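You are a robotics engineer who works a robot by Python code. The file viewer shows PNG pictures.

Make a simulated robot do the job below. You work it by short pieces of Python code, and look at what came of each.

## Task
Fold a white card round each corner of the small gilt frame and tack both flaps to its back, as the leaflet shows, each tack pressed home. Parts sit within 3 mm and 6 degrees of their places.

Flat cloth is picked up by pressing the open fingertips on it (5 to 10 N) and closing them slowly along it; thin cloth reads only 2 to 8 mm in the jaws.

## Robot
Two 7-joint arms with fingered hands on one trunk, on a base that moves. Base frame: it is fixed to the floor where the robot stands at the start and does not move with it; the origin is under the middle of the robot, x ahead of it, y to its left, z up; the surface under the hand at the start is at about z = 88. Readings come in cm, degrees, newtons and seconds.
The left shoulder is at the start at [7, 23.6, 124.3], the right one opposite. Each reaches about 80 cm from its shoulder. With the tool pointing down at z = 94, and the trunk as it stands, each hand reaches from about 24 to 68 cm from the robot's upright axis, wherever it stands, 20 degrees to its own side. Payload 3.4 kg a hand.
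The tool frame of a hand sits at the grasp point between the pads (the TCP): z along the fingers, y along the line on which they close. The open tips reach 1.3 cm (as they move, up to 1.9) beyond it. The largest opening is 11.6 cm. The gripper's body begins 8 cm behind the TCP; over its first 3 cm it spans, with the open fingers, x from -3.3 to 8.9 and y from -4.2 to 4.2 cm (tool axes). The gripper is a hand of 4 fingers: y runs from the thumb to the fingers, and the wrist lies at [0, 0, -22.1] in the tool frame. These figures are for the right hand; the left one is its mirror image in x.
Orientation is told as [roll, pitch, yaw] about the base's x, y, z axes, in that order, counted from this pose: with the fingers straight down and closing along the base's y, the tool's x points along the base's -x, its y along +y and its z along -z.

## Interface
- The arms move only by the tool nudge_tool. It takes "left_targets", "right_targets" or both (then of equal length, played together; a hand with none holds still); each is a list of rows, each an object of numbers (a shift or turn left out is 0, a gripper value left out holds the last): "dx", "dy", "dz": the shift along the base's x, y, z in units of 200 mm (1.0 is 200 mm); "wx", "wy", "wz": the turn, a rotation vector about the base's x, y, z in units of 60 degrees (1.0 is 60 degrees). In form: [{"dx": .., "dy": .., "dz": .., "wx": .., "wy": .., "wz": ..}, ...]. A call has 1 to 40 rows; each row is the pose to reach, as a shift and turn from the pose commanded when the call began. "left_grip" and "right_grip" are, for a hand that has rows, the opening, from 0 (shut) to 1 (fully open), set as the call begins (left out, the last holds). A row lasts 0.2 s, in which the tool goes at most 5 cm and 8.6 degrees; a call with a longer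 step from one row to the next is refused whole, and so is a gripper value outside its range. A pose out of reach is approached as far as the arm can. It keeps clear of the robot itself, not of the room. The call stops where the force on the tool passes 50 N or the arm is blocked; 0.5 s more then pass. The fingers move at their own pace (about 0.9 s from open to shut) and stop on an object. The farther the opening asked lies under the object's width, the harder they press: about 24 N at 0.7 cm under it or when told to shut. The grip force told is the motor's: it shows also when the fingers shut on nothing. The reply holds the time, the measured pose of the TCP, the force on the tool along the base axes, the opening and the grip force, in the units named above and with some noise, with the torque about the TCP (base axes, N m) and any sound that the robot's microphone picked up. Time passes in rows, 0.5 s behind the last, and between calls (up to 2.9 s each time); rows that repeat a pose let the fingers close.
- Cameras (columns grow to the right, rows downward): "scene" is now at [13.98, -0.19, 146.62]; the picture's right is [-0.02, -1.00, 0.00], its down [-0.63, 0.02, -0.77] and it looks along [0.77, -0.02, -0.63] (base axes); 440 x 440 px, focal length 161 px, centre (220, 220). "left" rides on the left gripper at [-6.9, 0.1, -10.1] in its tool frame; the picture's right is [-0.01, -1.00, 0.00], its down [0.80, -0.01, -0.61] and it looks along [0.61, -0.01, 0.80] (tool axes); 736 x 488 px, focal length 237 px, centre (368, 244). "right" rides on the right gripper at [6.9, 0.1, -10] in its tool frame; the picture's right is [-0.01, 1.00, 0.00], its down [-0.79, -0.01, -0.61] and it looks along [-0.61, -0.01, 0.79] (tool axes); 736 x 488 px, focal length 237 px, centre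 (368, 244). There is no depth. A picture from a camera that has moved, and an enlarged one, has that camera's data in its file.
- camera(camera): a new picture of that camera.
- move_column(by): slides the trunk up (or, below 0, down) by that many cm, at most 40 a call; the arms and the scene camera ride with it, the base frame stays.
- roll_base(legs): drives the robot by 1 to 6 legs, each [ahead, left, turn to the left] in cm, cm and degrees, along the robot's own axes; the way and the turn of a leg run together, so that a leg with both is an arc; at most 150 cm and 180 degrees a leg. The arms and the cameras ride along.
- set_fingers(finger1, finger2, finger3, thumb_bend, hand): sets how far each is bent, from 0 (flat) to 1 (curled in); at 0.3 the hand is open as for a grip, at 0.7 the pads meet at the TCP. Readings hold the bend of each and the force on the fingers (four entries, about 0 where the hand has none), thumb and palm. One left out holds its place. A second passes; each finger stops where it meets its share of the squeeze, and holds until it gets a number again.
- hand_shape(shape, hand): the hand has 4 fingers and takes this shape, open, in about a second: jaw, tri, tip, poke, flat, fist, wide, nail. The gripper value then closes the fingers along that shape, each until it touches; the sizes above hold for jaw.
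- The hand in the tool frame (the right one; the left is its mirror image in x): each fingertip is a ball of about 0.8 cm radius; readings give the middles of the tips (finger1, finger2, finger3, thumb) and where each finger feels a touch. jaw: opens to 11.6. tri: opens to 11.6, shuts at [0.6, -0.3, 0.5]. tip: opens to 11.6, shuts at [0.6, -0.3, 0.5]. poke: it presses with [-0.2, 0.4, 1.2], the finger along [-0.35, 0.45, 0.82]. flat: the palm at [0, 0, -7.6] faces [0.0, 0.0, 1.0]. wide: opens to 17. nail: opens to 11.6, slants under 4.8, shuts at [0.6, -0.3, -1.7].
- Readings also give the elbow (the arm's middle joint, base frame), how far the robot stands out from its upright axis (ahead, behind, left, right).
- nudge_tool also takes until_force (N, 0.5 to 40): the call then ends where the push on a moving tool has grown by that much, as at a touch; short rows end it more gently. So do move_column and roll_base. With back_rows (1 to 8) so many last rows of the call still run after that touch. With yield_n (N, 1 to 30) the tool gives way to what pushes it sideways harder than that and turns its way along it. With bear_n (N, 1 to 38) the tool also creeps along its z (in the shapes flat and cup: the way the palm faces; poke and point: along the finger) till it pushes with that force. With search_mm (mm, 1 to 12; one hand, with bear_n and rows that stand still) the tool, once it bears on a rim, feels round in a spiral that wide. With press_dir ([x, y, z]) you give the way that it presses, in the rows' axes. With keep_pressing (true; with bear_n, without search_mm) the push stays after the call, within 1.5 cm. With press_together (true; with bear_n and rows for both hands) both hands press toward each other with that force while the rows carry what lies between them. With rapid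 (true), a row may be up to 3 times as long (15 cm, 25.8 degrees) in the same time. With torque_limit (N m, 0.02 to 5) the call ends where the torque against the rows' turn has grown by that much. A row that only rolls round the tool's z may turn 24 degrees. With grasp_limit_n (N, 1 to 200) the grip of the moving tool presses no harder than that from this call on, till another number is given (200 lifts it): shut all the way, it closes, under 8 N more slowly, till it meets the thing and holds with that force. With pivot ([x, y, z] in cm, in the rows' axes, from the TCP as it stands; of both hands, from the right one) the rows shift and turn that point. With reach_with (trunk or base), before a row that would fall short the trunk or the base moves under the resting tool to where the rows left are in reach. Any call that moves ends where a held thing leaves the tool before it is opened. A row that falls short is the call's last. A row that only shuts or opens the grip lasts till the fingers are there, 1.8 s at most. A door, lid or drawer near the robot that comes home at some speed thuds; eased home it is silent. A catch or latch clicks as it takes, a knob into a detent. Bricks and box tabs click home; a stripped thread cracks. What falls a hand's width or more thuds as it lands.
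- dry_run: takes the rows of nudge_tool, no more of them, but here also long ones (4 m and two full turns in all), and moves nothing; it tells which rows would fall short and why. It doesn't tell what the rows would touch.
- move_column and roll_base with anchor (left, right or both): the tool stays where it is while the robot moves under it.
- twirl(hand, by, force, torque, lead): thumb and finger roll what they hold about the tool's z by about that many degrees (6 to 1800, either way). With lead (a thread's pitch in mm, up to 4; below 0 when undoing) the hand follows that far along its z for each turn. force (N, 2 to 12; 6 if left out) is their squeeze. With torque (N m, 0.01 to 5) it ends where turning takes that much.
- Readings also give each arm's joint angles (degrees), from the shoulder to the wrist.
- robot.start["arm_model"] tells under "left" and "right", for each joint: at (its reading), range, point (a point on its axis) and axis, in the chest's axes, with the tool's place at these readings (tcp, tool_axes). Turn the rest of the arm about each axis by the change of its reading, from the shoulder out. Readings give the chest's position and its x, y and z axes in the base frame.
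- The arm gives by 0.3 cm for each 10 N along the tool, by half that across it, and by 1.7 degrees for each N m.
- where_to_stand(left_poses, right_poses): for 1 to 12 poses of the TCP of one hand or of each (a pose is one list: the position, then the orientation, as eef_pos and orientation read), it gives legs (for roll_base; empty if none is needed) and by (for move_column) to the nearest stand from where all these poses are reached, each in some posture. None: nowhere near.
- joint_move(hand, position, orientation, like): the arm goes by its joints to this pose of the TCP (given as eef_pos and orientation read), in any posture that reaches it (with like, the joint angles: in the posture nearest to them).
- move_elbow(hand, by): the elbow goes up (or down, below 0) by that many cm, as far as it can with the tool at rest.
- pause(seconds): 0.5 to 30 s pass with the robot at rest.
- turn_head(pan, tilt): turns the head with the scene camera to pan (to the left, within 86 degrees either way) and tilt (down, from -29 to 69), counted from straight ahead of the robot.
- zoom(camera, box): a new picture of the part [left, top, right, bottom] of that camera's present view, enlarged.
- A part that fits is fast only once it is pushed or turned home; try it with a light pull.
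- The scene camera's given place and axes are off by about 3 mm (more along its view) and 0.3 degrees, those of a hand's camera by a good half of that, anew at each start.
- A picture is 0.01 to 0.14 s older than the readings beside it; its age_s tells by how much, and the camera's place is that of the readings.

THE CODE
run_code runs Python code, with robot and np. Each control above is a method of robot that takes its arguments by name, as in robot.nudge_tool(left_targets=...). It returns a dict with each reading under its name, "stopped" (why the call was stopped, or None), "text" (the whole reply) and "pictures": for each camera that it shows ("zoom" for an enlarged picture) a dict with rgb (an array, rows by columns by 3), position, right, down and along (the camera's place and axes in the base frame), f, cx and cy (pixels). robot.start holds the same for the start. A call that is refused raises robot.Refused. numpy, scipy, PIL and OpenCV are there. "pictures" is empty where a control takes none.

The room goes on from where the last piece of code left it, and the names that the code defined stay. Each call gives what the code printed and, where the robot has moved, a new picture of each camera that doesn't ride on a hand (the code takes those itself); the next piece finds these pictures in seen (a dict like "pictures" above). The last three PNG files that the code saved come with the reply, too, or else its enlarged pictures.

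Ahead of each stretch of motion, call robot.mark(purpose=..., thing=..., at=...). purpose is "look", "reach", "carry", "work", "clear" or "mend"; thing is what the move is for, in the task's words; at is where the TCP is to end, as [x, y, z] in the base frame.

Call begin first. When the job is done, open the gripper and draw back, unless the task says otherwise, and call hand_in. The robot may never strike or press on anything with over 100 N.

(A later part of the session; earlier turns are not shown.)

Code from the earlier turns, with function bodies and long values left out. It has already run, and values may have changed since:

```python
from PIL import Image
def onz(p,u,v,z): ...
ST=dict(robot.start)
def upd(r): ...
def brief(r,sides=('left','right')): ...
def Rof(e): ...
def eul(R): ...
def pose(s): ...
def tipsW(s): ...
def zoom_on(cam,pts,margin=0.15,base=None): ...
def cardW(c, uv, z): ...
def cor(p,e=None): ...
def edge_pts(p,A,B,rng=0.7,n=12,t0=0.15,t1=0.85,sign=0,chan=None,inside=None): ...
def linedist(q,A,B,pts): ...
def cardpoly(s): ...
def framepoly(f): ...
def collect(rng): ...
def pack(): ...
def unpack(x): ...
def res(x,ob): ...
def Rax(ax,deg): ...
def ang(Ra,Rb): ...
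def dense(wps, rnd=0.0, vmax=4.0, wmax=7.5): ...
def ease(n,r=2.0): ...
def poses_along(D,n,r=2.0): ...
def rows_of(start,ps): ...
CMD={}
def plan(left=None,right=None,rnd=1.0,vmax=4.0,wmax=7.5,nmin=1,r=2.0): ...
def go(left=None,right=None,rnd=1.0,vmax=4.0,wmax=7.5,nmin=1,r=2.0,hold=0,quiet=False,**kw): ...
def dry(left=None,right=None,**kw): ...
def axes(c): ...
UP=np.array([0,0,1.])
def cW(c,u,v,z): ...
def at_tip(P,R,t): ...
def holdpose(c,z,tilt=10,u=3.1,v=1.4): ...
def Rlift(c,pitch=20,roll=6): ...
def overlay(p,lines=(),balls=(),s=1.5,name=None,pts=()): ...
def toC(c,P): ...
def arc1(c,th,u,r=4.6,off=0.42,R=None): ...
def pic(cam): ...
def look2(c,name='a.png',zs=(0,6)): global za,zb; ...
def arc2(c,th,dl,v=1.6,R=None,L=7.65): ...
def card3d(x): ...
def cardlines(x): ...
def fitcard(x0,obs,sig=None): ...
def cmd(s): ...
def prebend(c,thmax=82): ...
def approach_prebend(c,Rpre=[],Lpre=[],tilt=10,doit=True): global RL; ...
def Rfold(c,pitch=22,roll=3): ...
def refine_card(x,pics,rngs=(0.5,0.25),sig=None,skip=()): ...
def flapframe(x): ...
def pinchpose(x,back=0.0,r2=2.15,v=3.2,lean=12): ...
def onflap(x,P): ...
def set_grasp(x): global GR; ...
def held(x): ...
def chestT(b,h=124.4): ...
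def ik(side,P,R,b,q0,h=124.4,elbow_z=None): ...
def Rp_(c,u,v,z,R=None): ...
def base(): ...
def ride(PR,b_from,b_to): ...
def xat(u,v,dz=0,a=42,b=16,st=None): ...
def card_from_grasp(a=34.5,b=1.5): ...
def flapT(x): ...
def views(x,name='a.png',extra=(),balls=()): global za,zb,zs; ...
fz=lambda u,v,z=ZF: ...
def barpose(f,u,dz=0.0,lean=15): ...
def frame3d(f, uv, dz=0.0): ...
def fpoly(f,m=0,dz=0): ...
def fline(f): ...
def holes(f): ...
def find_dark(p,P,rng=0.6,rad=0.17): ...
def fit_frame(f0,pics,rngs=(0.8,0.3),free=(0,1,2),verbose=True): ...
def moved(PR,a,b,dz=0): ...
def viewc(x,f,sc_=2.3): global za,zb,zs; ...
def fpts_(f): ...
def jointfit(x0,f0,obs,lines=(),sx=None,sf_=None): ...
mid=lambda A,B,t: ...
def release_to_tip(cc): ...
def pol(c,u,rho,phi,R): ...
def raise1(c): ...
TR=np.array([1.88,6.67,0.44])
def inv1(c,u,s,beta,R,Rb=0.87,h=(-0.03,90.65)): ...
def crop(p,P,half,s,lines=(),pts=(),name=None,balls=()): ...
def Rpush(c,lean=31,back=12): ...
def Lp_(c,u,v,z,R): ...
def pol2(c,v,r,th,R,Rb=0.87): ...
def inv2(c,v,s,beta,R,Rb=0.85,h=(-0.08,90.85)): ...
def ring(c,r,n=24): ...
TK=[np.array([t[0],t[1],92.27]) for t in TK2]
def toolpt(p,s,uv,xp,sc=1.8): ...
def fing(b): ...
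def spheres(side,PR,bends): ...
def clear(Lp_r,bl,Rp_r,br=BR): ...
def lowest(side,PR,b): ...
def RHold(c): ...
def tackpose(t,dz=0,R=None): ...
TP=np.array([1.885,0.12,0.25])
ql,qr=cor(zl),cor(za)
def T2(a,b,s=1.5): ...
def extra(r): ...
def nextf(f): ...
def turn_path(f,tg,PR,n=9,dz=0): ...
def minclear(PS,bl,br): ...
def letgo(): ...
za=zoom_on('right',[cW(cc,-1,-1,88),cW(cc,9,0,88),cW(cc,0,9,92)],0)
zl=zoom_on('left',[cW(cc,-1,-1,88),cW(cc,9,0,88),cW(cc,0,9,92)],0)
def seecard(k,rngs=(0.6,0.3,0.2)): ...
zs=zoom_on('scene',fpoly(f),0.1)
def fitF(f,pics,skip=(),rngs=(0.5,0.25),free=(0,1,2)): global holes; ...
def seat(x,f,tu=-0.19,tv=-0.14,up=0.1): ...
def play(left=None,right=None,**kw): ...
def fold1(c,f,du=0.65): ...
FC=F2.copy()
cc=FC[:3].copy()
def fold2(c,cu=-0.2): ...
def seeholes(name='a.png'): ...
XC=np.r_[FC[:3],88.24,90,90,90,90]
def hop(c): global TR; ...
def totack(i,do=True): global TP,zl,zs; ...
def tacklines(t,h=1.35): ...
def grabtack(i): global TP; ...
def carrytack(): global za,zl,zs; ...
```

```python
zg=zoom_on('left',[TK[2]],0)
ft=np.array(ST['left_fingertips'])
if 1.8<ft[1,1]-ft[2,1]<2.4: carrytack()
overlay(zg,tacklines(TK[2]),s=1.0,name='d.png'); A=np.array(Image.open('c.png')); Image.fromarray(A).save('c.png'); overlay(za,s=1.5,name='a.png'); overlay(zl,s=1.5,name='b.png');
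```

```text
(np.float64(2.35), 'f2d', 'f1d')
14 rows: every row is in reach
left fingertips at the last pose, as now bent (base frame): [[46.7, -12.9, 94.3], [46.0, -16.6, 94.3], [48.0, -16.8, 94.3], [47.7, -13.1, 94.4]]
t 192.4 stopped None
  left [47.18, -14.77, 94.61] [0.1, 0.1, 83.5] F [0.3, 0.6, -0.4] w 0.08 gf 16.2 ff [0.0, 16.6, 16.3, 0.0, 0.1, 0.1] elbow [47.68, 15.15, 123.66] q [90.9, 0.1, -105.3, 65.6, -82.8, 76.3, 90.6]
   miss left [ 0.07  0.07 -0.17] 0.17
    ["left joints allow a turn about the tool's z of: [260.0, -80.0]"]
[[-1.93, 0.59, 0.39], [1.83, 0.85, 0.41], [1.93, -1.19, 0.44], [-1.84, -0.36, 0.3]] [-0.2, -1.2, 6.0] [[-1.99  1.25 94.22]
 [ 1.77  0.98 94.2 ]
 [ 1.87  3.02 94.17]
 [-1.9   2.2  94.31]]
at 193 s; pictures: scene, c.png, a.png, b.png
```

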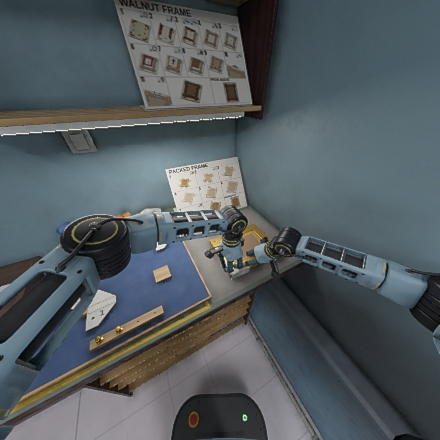

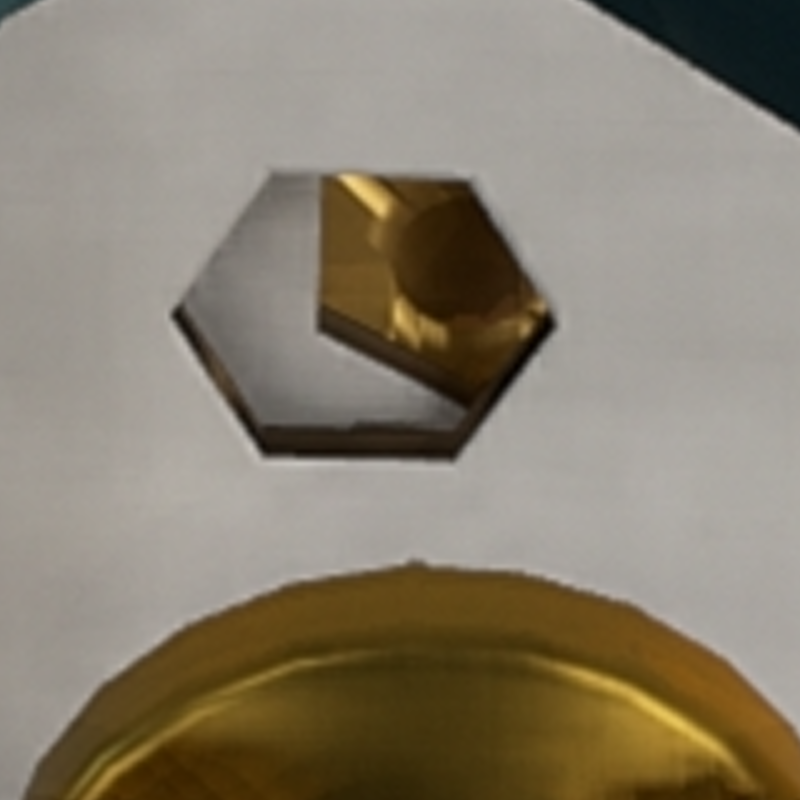

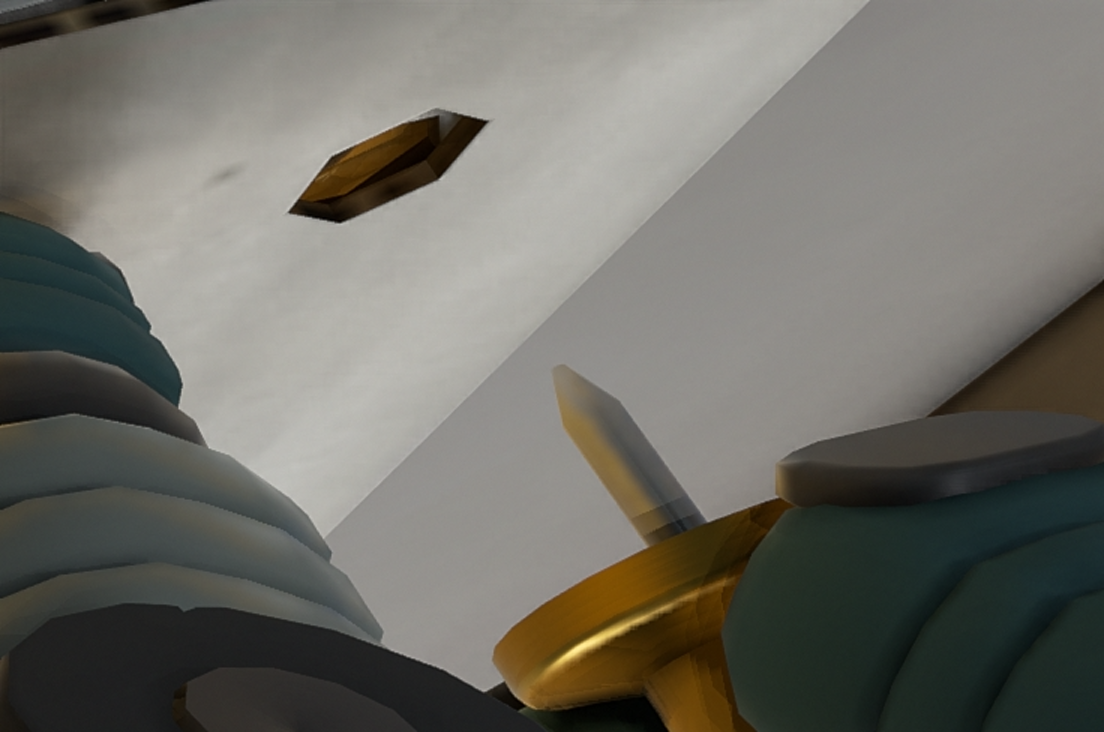

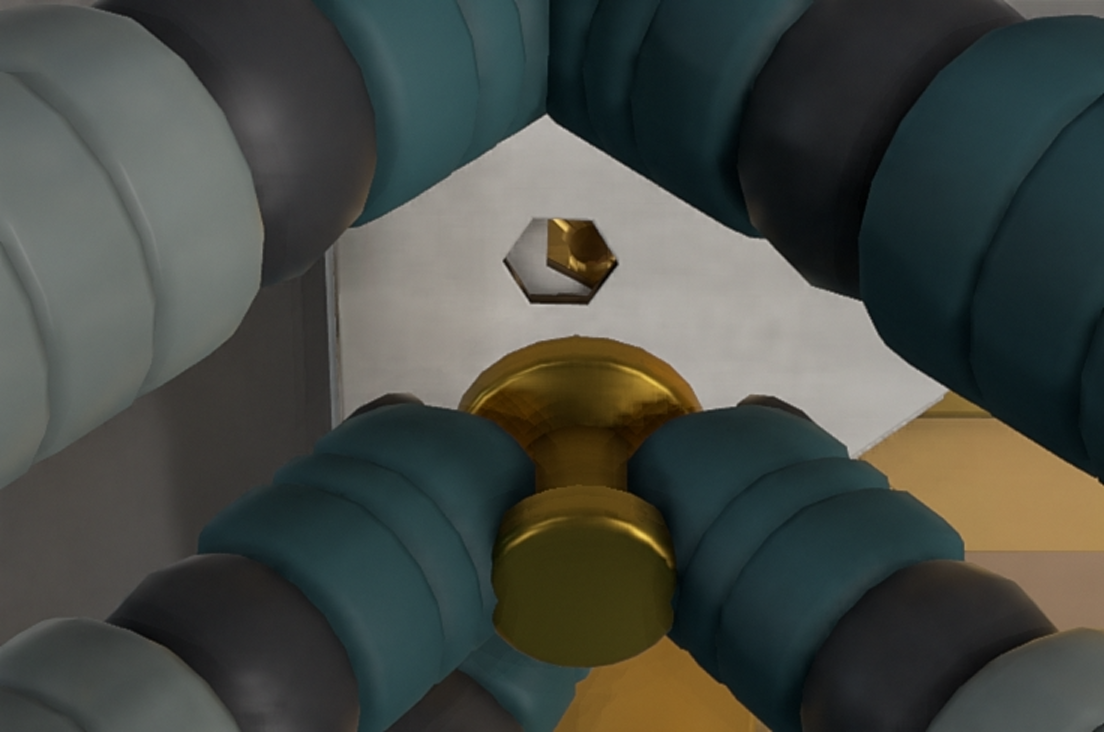

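```python
def aim(hexl,hexr,tipl,tipr,pil,h1=None):
    global ql,qr
    ql,qr=cor(zl),cor(za); hx,e1=T2(hexl,hexr); tip,e2=T2(tipl,tipr)
    o=lambda uv,z: toC(cc,onz(ql,uv[0]/1.5,uv[1]/1.5,z))
    hx_,tp_,pi_=o(hexl,hx[2]),o(tipl,tip[2]),o(pil,hx[2]-0.47)
    print('hex2',hx_,e1,'tip',tp_,e2,'pilot',pi_,'hex1',o(h1,hx[2]-0.2) if h1 else None)
    return hx_,tp_,pi_
hx_,tp_,pi_=aim((561,260),(389,166),(576,334),(560,365),(588,242),(595,238))
print(pi_-hx_,pi_-tp_)
```

```text
hex2 [ 1.84  1.82 90.91] [0.04 0.04] tip [ 1.62  1.91 92.25] [0.04 0.04] pilot [ 1.97  2.04 90.44] hex1 [ 1.77  2.09 90.71]
[ 0.13  0.22 -0.47] [ 0.35  0.13 -1.81]
at 193 s; pictures: none, as the robot has not moved
```

```python
eu,ev=axes(cc); p0,R0l=cmd('left'); d=np.array([1.94,2.0,0])-tp_; sh=eu*d[0]+ev*d[1]
Ls=[(p0+sh*0.7-UP*0.3,R0l),(p0+sh-UP*0.8,R0l)]+[(p0+sh-UP*z,R0l) for z in (1.25,1.65,2.0,2.25,2.4)]
robot.mark(purpose='work',thing='tack',at=list(map(float,Ls[-1][0])))
z0=pose('left')[0][2]; za0=zoom_on('right',[cW(cc,-1,-1,88),cW(cc,9,0,88),cW(cc,0,9,92)],0)
r=play(Ls,until_force=6); print('down',z0-pose('left')[0][2],r['right_wrist_force'])
Hm=cW(cc,2,2,91.3); za=zoom_on('right',[Hm],0); overlay(za,s=1.5,name='a.png')
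za1=zoom_on('right',[cW(cc,-1,-1,88),cW(cc,9,0,88),cW(cc,0,9,92)],0); overlay(za1,s=1.5,name='b.png'); H=cW(cc,1.9,1.9,90.6); zs1=zoom_on('scene',[H],0); crop(zs1,H,450,5,name='c.png');
```

```text
t 194.3 stopped None
  left [47.28, -14.96, 92.36] [0.1, 0.0, 83.5] F [-0.4, 1.2, 0.3] w 0.08 gf 16.2 ff [0.0, 16.5, 16.5, 0.0, 0.1, 0.1] elbow [47.1, 14.97, 122.02] q [88.3, -1.6, -106.4, 62.3, -83.9, 74.6, 89.4]
[]
down 2.25 [-0.5, -1.1, 3.0]
at 194 s; pictures: scene, a.png, b.png, c.png
```

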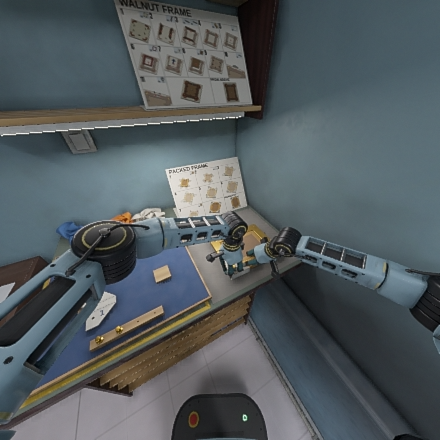

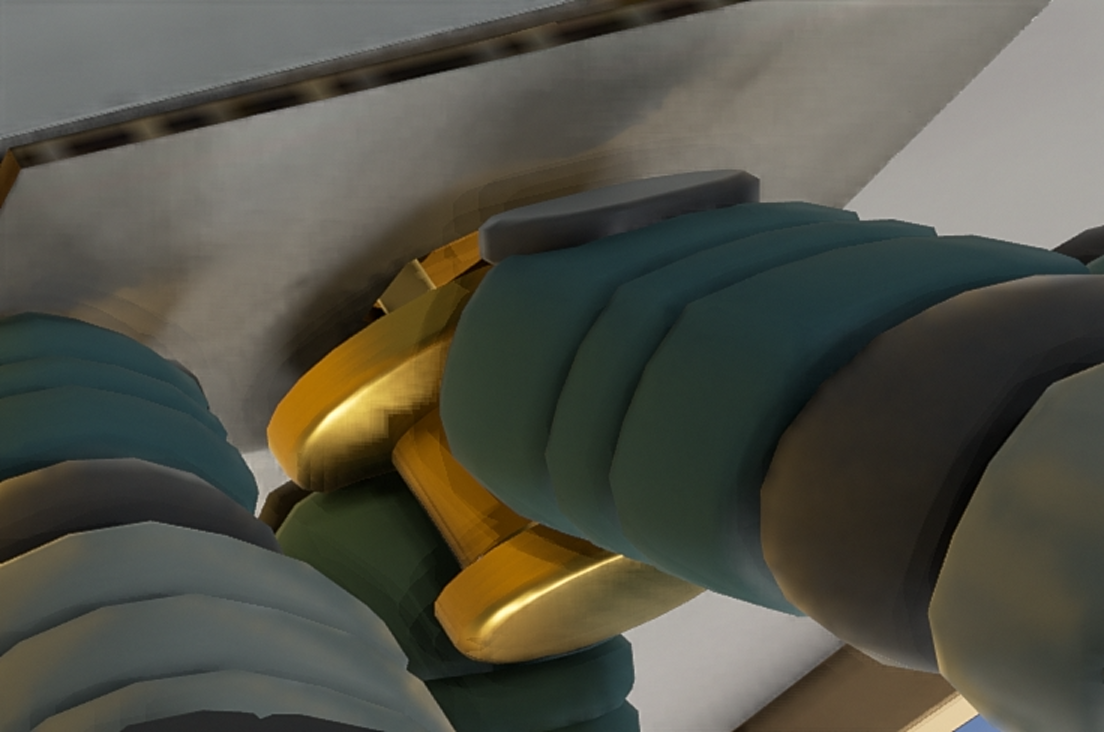

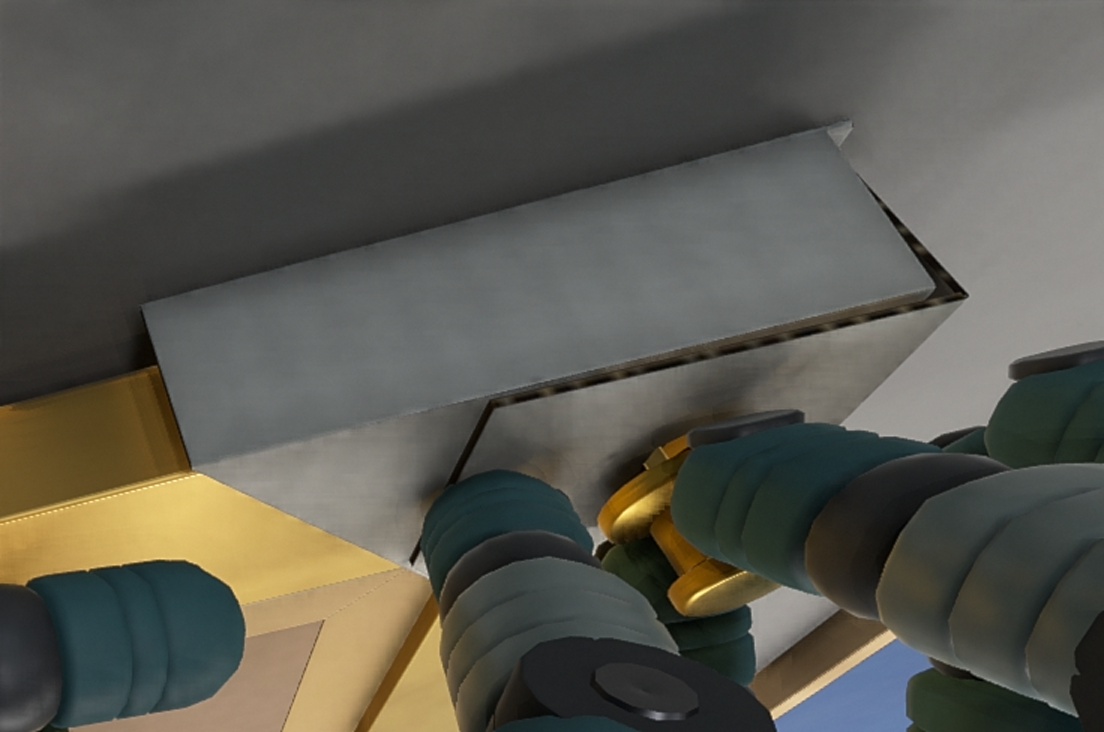

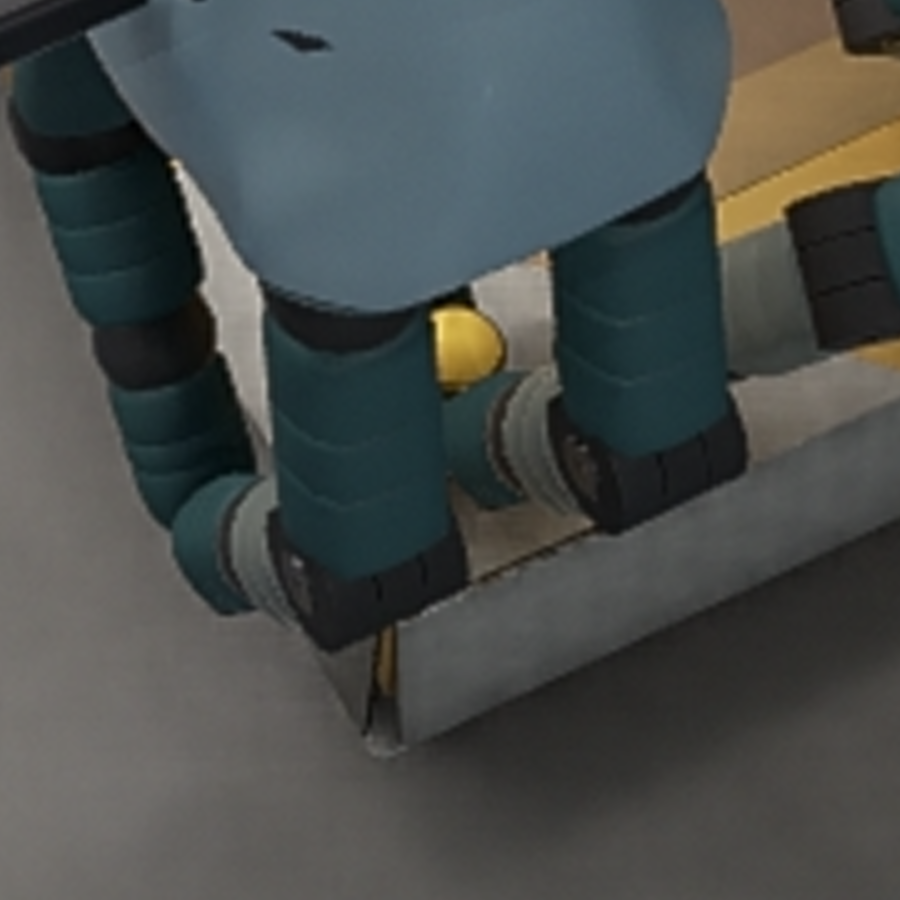

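```python
p0,R0l=cmd('left'); r0=cmd('right'); sh=-eu*0.24-ev*0.3
Ls=[(p0-UP*0.12,R0l)]+[(p0-UP*0.12+sh*t,R0l) for t in (0.35,0.7,1.0)]; Rs=[(r0[0]-UP*0.17,r0[1])]*4
robot.mark(purpose='work',thing='tack',at=list(map(float,Ls[-1][0])))
pa=pose('left')[0]; r=play(Ls,Rs); print('moved',toC(cc,pose('left')[0])-toC(cc,pa))
za=zoom_on('right',[Hm],0); overlay(za,s=1.5,name='a.png')
za2=zoom_on('right',[cW(cc,-1,-1,88),cW(cc,9,0,88),cW(cc,0,9,92)],0); overlay(za2,s=1.5,name='b.png'); zs2=zoom_on('scene',[H],0); crop(zs2,H,450,5,name='c.png');
```

```text
t 195.8 stopped None
  left [47.08, -14.99, 92.12] [-0.3, 0.2, 83.9] F [5.8, -1.5, 0.7] w 0.08 gf 16.1 ff [0.1, 14.8, 21.0, 0.1, 0.1, 0.2] elbow [47.28, 14.66, 122.39] q [88.5, -1.1, -106.7, 63.8, -84.3, 74.1, 90.7]
  right [45.93, -26.71, 91.1] [9.8, -25.9, -21.5] F [-1.6, -1.3, 7.5] w 3.75 gf 3.7 ff [5.7, 0.1, 2.2, 0.1, 0.0, 0.1] elbow [6.4, -33.6, 115.81] q [64.8, 49.0, -81.3, 100.0, -118.3, 56.5, 131.3]
[]
moved [ 0.05 -0.2  -0.24]
at 196 s; pictures: scene, a.png, b.png, c.png
```

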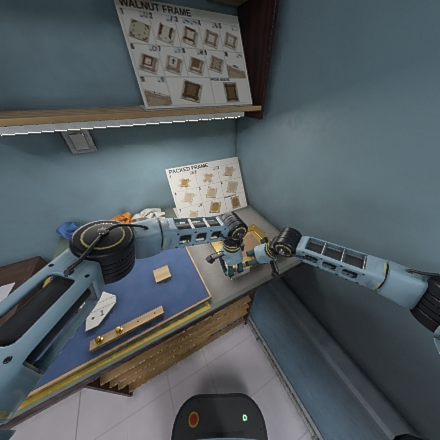

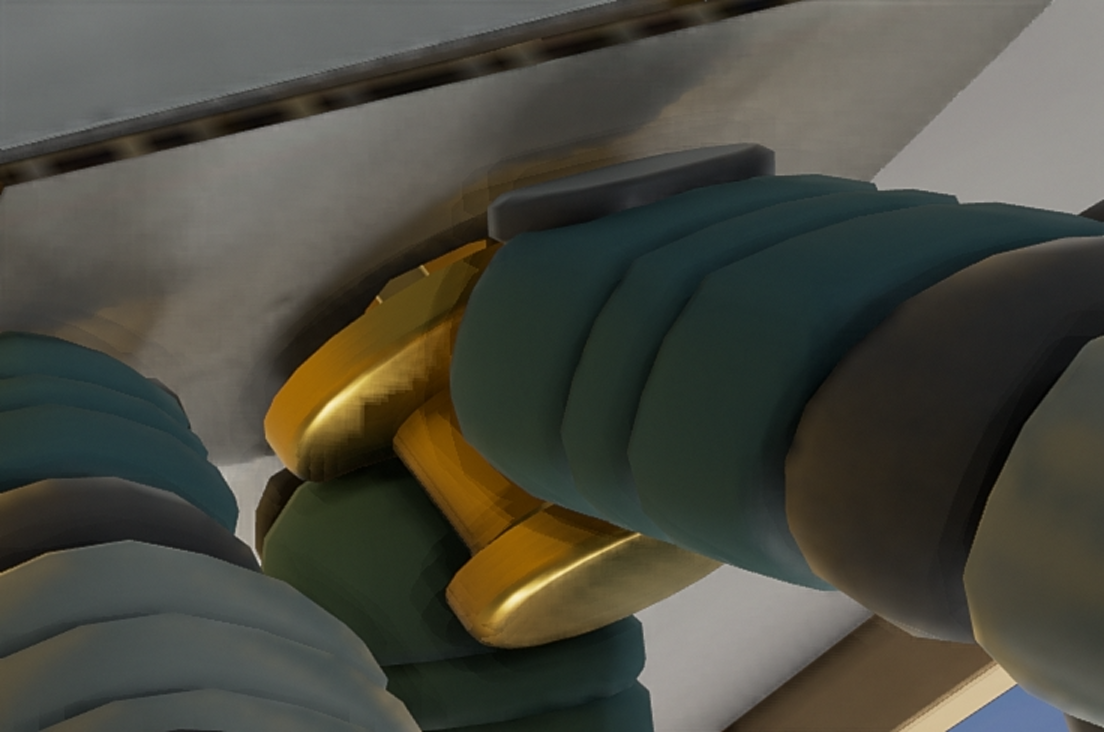

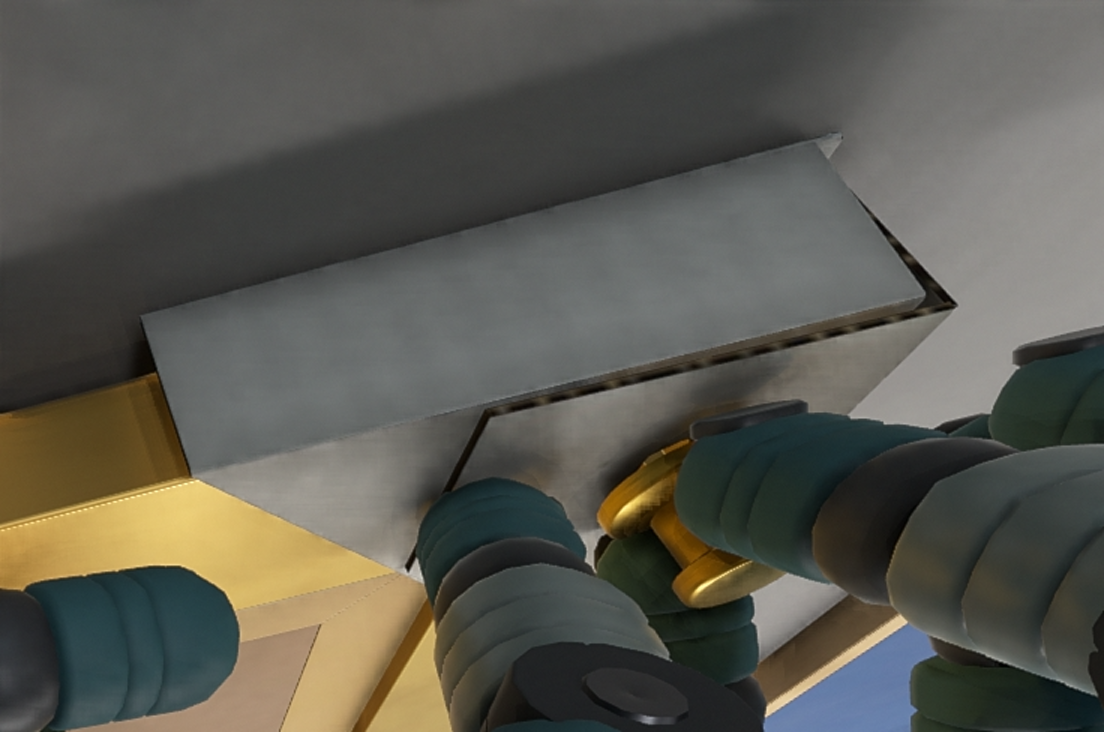

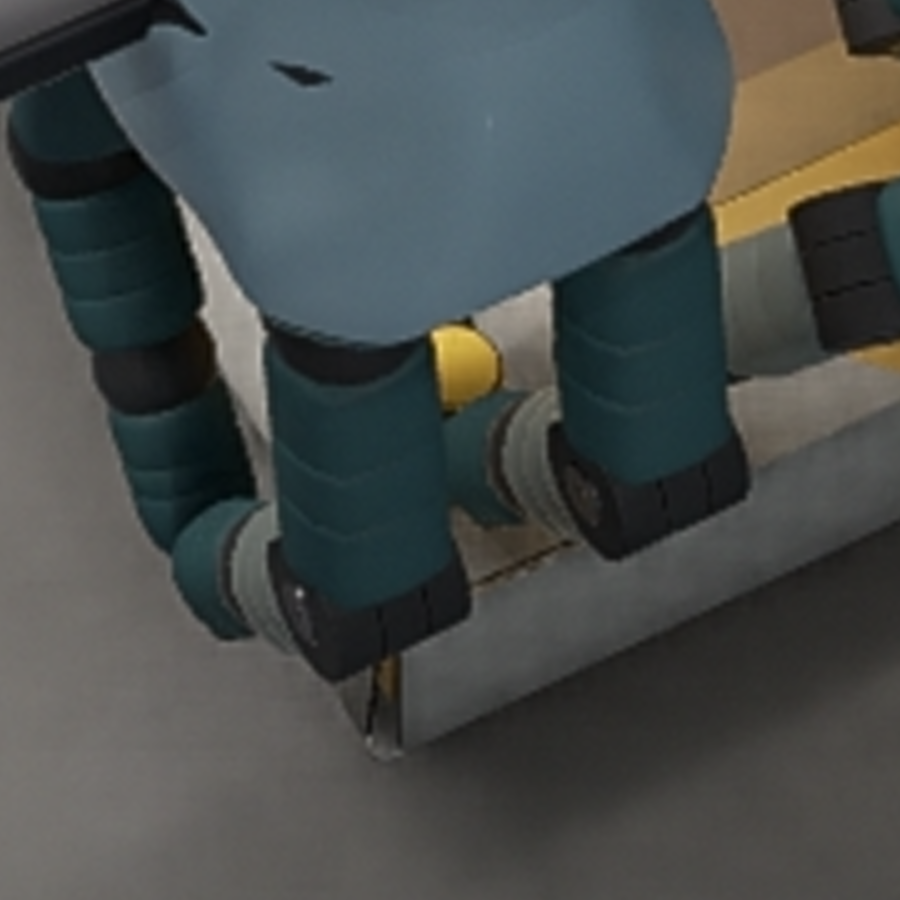

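```python
TR=np.array(ST['right_fingertips'][0]); print(TR)
for yw,pitch,roll in ((-15,30,-8),(-30,26,0),(-35,26,5),(-25,30,0),(-40,26,9)):
    Rw_=Rax(UP,yw)@Rfold(cc,pitch,roll)
    for u in (5.0,5.8):
        w=Rp_(cc,u,-0.8,89.15,Rw_); A,ra,na=spheres('right',w,[.27,.69,.69,1]); P=toC(cc,A)
        dv=np.maximum(-P[:,1]-0.3,0); dz=np.maximum(P[:,2]-90.75,0); dist=np.hypot(dv,dz)-ra; ok=[i for i in range(len(na)) if i not in (10,11,12)]; j=ok[int(np.argmin(dist[ok]))]
        w2=Rp_(cc,u,-1.8,92.2,Rw_)
        qq,e,el=ik('right',w[0],w[1],base(),ST['right_joint angles'])
        print(yw,pitch,roll,u,clear(pose('left'),ST['left_bend'],w)[0],clear(pose('left'),ST['left_bend'],w2)[0],'frame',round(dist[j],2),na[j],'low',round((A[:,2]-ra)[13:].min(),2),qq.round(0),el.round(0))
```

```text
[1.98 7.14 0.23]
-15 30 -8 5.0 2.14 1.81 frame 0.05 f2d low 90.8 [  70.   48.  -94.  112. -141.   70.  156.] [  7. -34. 117.]
-15 30 -8 5.8 2.8 2.55 frame 0.05 f2d low 90.8 [  69.   49.  -93.  111. -140.   69.  155.] [  7. -34. 117.]
-30 26 0 5.0 2.25 1.89 frame -0.33 f2d low 89.81 [  69.   49.  -93.  111. -135.   70.  166.] [  7. -34. 117.]
-30 26 0 5.8 2.91 2.62 frame -0.33 f2d low 89.81 [  69.   50.  -92.  111. -135.   69.  164.] [  6. -34. 117.]
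-35 26 5 5.0 2.52 2.03 frame 0.06 f2d low 89.17 [  67.   52.  -92.  112. -136.   66.  169.] [  6. -34. 117.]
-35 26 5 5.8 3.17 2.75 frame 0.06 f2d low 89.17 [  67.   52.  -91.  112. -135.   66.  168.] [  5. -34. 117.]
-25 30 0 5.0 2.48 2.0 frame -0.69 f2d low 90.06 [  68.   51.  -92.  113. -140.   66.  163.] [  6. -34. 117.]
-25 30 0 5.8 3.13 2.73 frame -0.69 f2d low 90.06 [  67.   52.  -92.  112. -140.   65.  161.] [  5. -34. 117.]
-40 26 9 5.0 2.7 2.12 frame 0.49 f2d low 88.67 [  62.   53.  -87.  114. -138.   65.  172.] [  4. -34. 116.]
-40 26 9 5.8 3.33 2.83 frame 0.49 f2d low 88.67 [  65.   54.  -90.  113. -137.   63.  172.] [  4. -34. 117.]
at 196 s; pictures: none, as the robot has not moved
```

```python
Rw_=Rax(UP,-10)@Rfold(cc,33,-12); r0=cmd('right'); l0=cmd('left'); t0=toC(cc,r0[0]+r0[1]@TR)
Wr=[Rp_(cc,t0[0]+0.1,t0[1]-0.1,92.2,r0[1]),at_tip(cW(cc,5.3,-2.0,92.3),mid(r0,(r0[0],Rw_),0.8)[1],TR),Rp_(cc,5.3,-2.1,89.15,Rw_),Rp_(cc,5.3,-1.55,89.1,Rw_)]
Lt=(l0[0]+eu*0.17+ev*0.22-UP*0.06,l0[1])
a,PS=plan(None,Wr,0.6,1.3); n=len(PS['right']); Ls=[mid(l0,Lt,min(1,(i+1)/2)) for i in range(n)]
print(n,min(clear(pose('left'),ST['left_bend'],w)[0] for w in PS['right'])); d=dry(right=Wr,rnd=0.6,vmax=1.3)
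robot.mark(purpose='mend',thing='white card',at=list(map(float,Wr[-1][0])))
r=play(Ls,PS['right']); print(toC(cc,tipsW('right')))
crop(zoom_on('scene',[H],0),H,450,5,name='a.png')
Wr=[Rp_(cc,5.3+0.6*t,-1.55+1.1*t,89.1,Rw_) for t in np.linspace(0,1,9)[1:]]
robot.mark(purpose='mend',thing='white card',at=list(map(float,Wr[-1][0])))
r=play(right=Wr,until_force=3.0); print(toC(cc,tipsW('right')),r['left_wrist_force'])
za2=zoom_on('right',[cW(cc,-1,-1,88),cW(cc,9,0,88),cW(cc,0,9,92)],0); overlay(za2,s=1.5,name='b.png'); zs2=zoom_on('scene',[H],0); crop(zs2,H,450,5,name='c.png');
```

```text
10 1.49
10 rows: every row is in reach
right fingertips at the last pose, as now bent (base frame): [[43.2, -19.7, 89.2], [44.0, -26.2, 92.1], [43.3, -27.9, 92.5], [40.3, -23.1, 92.0]]
t 198.5 stopped None
  left [47.03, -14.98, 92.11] [0.1, 0.1, 83.5] F [2.0, -1.6, 2.2] w 0.08 gf 15.9 ff [0.0, 17.1, 19.4, 0.0, 0.1, 0.1] elbow [47.14, 14.63, 122.58] q [88.1, -1.5, -106.6, 63.0, -84.2, 74.2, 90.0]
  right [41.75, -26.49, 91.67] [-11.9, -32.9, -16.2] F [0.4, 0.0, 0.0] w 3.6 gf 0.4 ff [0.0, 0.0, 0.1, 0.1, 0.0, 0.1] elbow [5.43, -33.31, 115.76] q [64.2, 50.3, -87.9, 115.9, -147.5, 72.7, 152.4]
[]
[[ 5.67 -1.86 89.22]
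 [11.67 -0.17 92.12]
 [13.54 -0.75 92.49]
 [ 8.99 -4.22 92.06]]
t 200.6 stopped stopped in row 8 (right hand): the force on the tool changed by as much as was asked; the commanded pose now lies on the row's line, as far along as the tool got
  right [42.48, -27.01, 91.87] [-11.8, -32.7, -15.8] F [-0.9, -0.6, 0.2] w 3.59 gf 0.4 ff [0.7, 0.0, 0.1, 0.0, 0.0, 0.1] elbow [5.93, -33.22, 115.85] q [64.5, 49.8, -87.4, 114.1, -146.4, 71.8, 150.7]
["stopped in row 8 (right hand): the force on the tool changed by as much as was asked; the commanded pose now lies on the row's line, as far along as the tool got"]
[[ 6.1  -1.14 89.43]
 [12.09  0.61 92.32]
 [13.96  0.05 92.68]
 [ 9.44 -3.46 92.27]] [0.5, -0.5, -0.1]
at 201 s; pictures: scene, a.png, b.png, c.png
```

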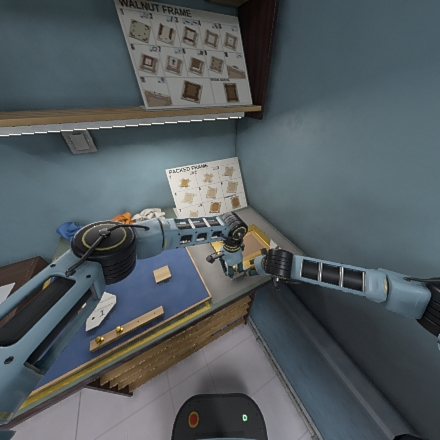

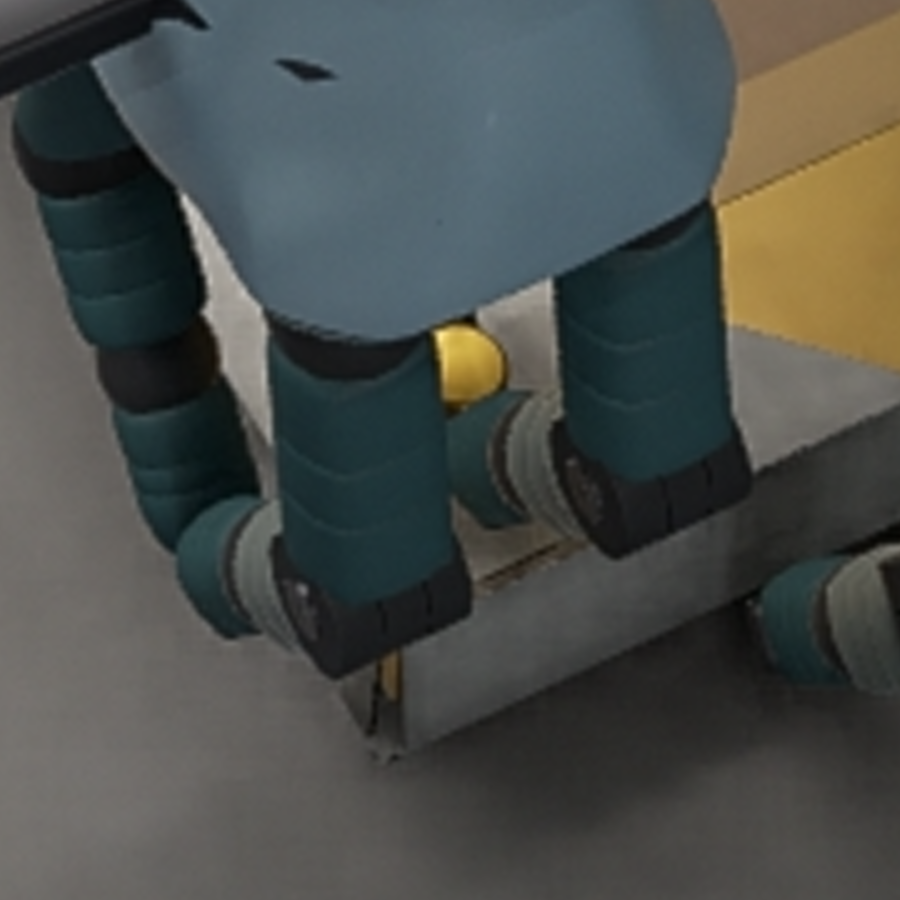

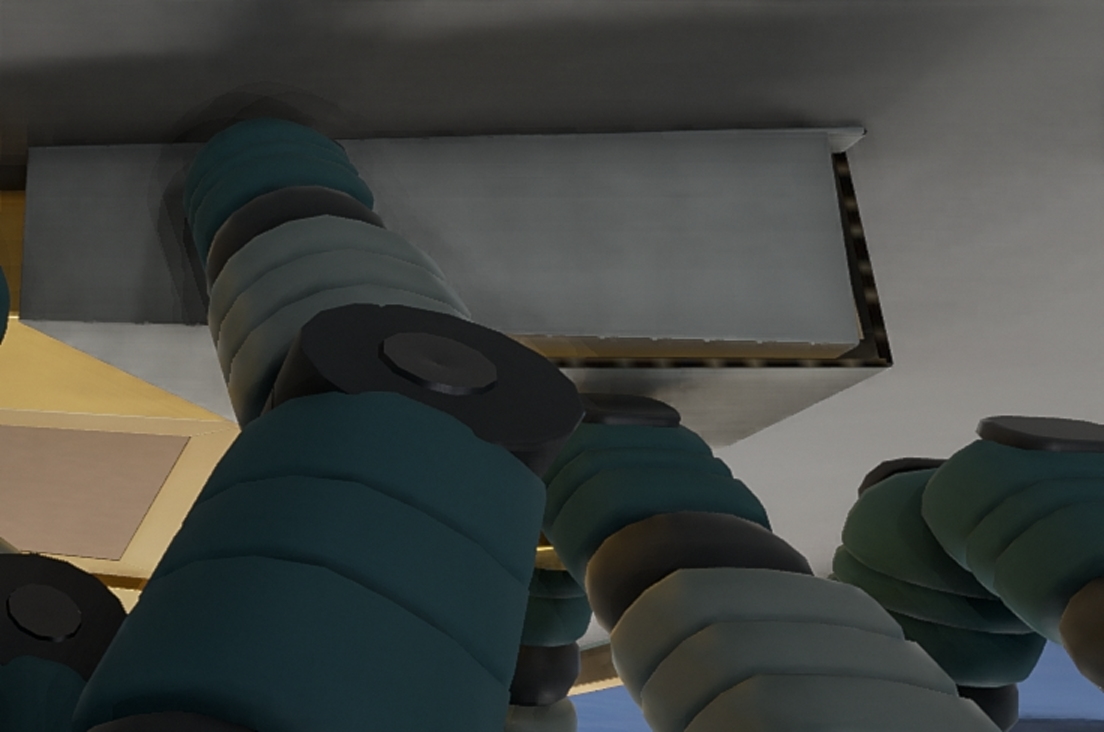

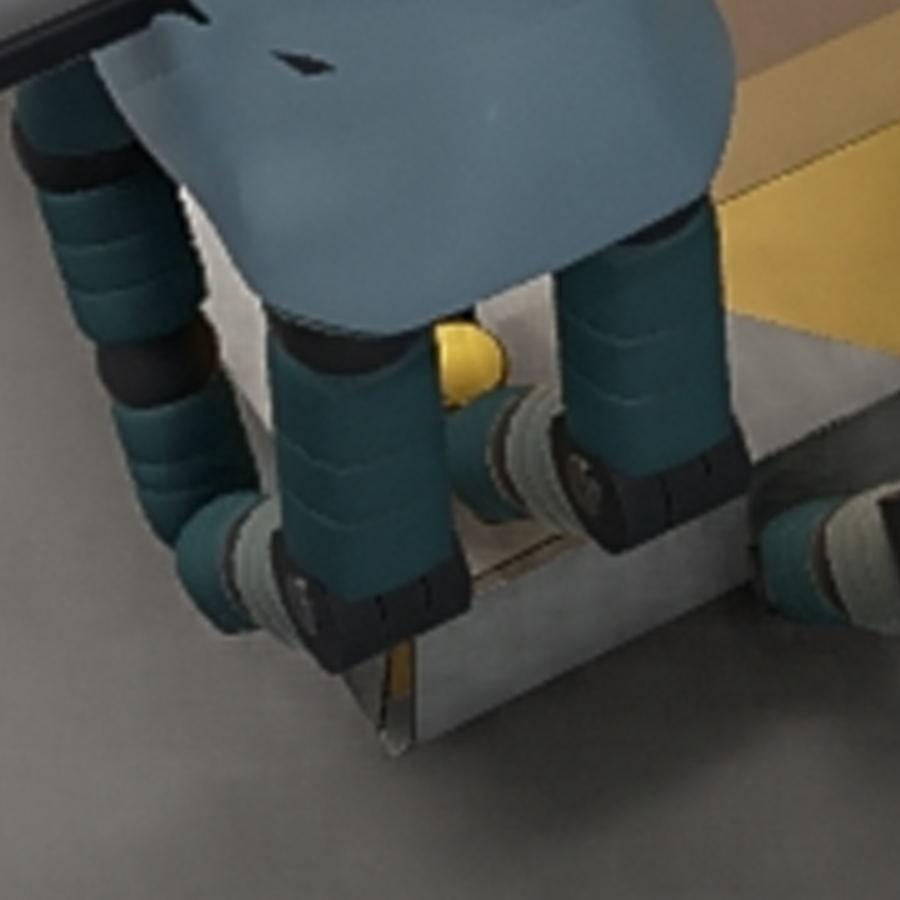

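```python
def presshome(n=18):
    robot.mark(purpose='work',thing='tack',at=list(map(float,pose('left')[0]-UP*0.3)))
    z1=pose('left')[0][2]
    r=upd(robot.nudge_tool(left_targets=[{}]*6,bear_n=n)); CMD.pop('left',None); brief(r)
    print('down',z1-pose('left')[0][2],extra(r)); return 'snap' in r['text']
ok=presshome()
za2=zoom_on('right',[cW(cc,-1,-1,88),cW(cc,9,0,88),cW(cc,0,9,92)],0); overlay(za2,s=1.5,name='b.png'); zs2=zoom_on('scene',[H],0); crop(zs2,H,450,5,name='c.png'); overlay(zoom_on('left',[Hm],0),s=1.5,name='a.png');
```

```text
t 201.9 stopped None
  left [47.17, -15.02, 91.96] [-0.1, 0.7, 83.5] F [1.2, 1.5, 18.5] w 0.13 gf 16.1 ff [0.0, 25.4, 32.9, 0.0, 0.1, 0.0] elbow [47.43, 14.69, 122.22] q [87.6, -1.6, -106.7, 62.2, -84.4, 73.5, 89.5]
  right [42.44, -26.91, 91.9] [-11.7, -32.7, -16.5] F [-0.5, 0.3, -0.5] w 3.47 gf 0.1 ff [0.2, 0.0, 0.0, 0.0, 0.0, 0.0] elbow [5.87, -32.83, 115.55] q [64.4, 49.4, -87.3, 113.7, -146.3, 72.0, 151.0]
down 0.18000000000000682 ['heard: snap']
at 202 s; pictures: scene, b.png, c.png, a.png
```

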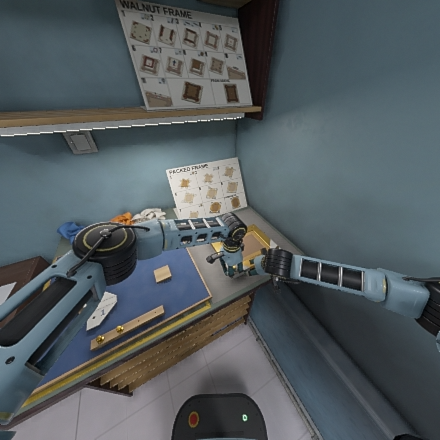

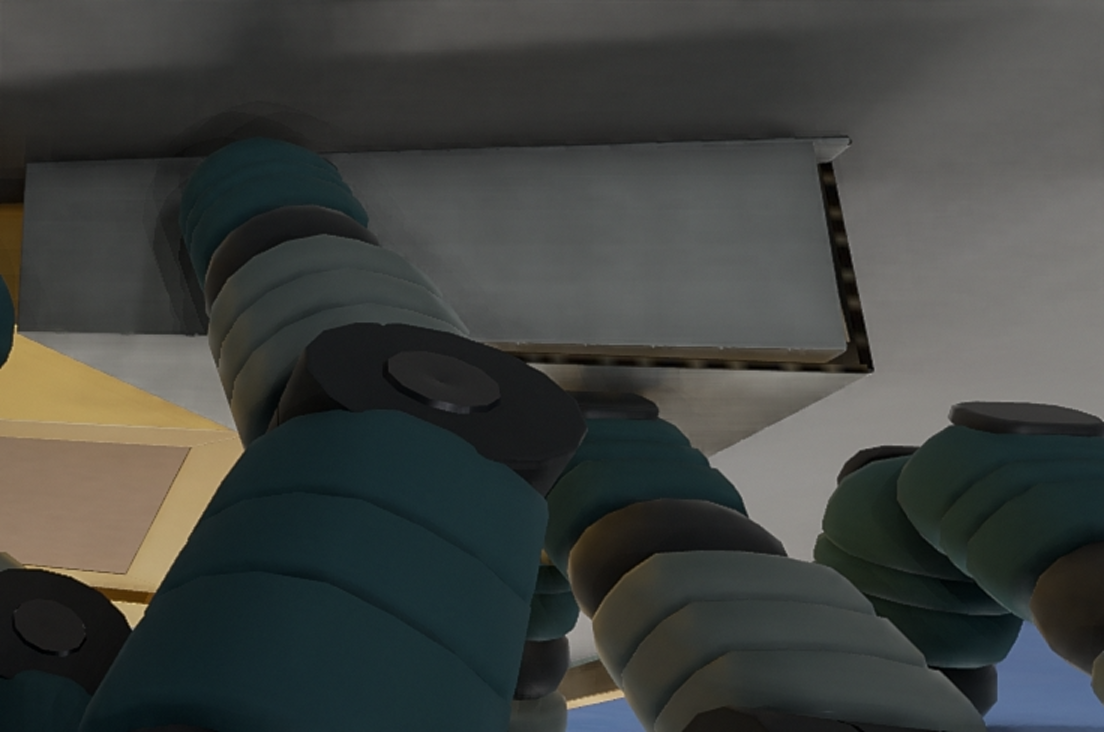

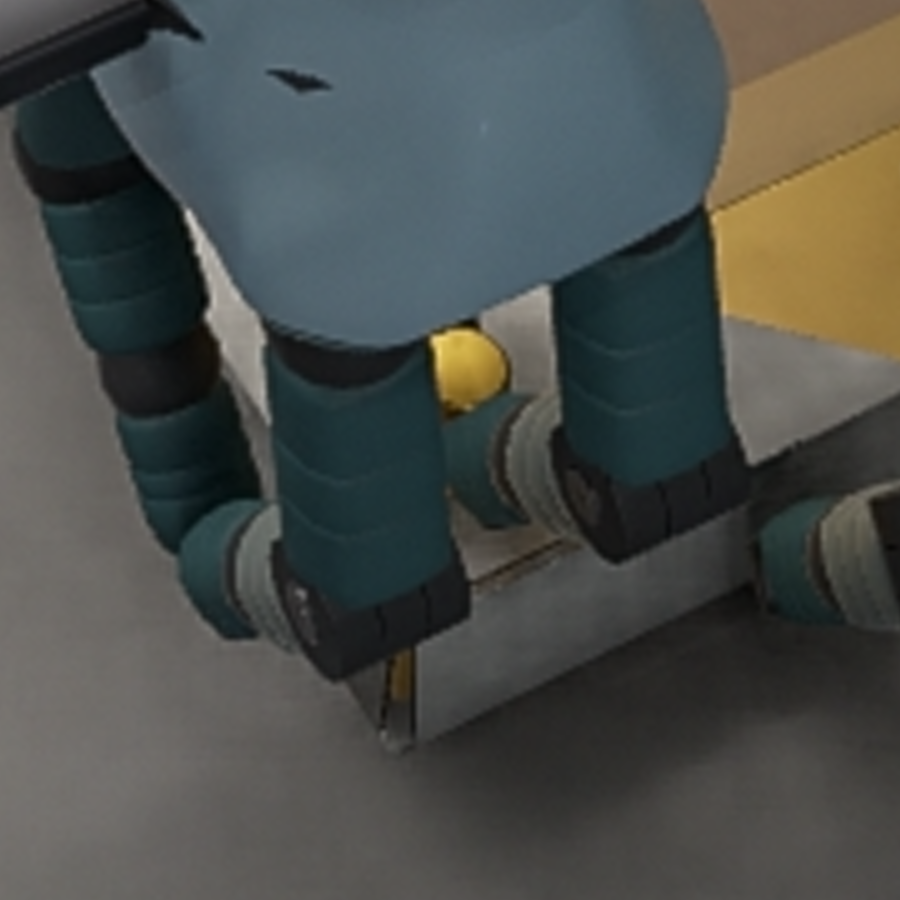

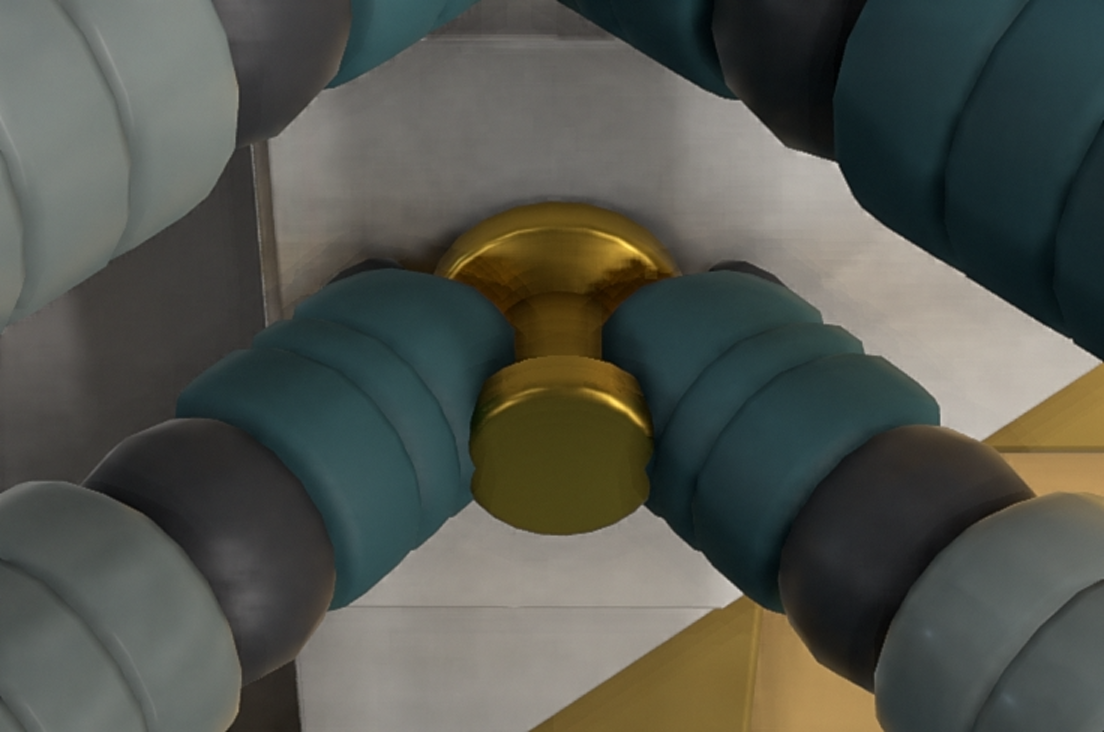

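```python
l0=cmd('left'); r0=cmd('right'); print(l0[0],pose('left')[0])
Lt=(l0[0]+UP*0.85,l0[1]); Ls=[mid(l0,Lt,t) for t in (0.4,0.7,0.9,1,1)]
Rs=[(r0[0]-ev*a+UP*b,r0[1]) for a,b in ((0.4,0.2),(0.7,1.3),(0.6,3),(0.2,4.5),(0,5.0))]
robot.mark(purpose='work',thing='tack',at=list(map(float,Lt[0])))
z1=pose('left')[0][2]; r=play(Ls,Rs); print('up',pose('left')[0][2]-z1,r.get('left_mean force'))
za2=zoom_on('right',[cW(cc,-1,-1,88),cW(cc,9,0,88),cW(cc,0,9,92)],0); overlay(za2,s=1.5,name='b.png'); zs2=zoom_on('scene',[H],0); crop(zs2,H,450,5,name='c.png'); overlay(zoom_on('left',[Hm],0),s=1.5,name='a.png');
```

```text
[ 47.15 -15.04  91.46] [ 47.17 -15.02  91.96]
t 203.4 stopped None
  left [47.11, -14.85, 91.99] [0.0, -0.1, 83.6] F [0.4, -1.6, -2.7] w 0.07 gf 15.6 ff [0.0, 17.8, 19.4, 0.0, 0.1, 0.1] elbow [47.0, 14.85, 122.34] q [88.0, -1.4, -106.7, 63.0, -84.2, 74.2, 89.9]
  right [42.48, -26.9, 96.83] [-11.7, -32.7, -16.5] F [0.1, -0.6, -0.7] w 3.47 gf 0.1 ff [0.0, 0.0, 0.0, 0.1, 0.1, 0.0] elbow [5.73, -33.63, 117.18] q [68.4, 51.1, -83.0, 118.3, -140.1, 77.8, 148.5]
[]
up 0.030000000000001137 None
at 203 s; pictures: scene, b.png, c.png, a.png
```

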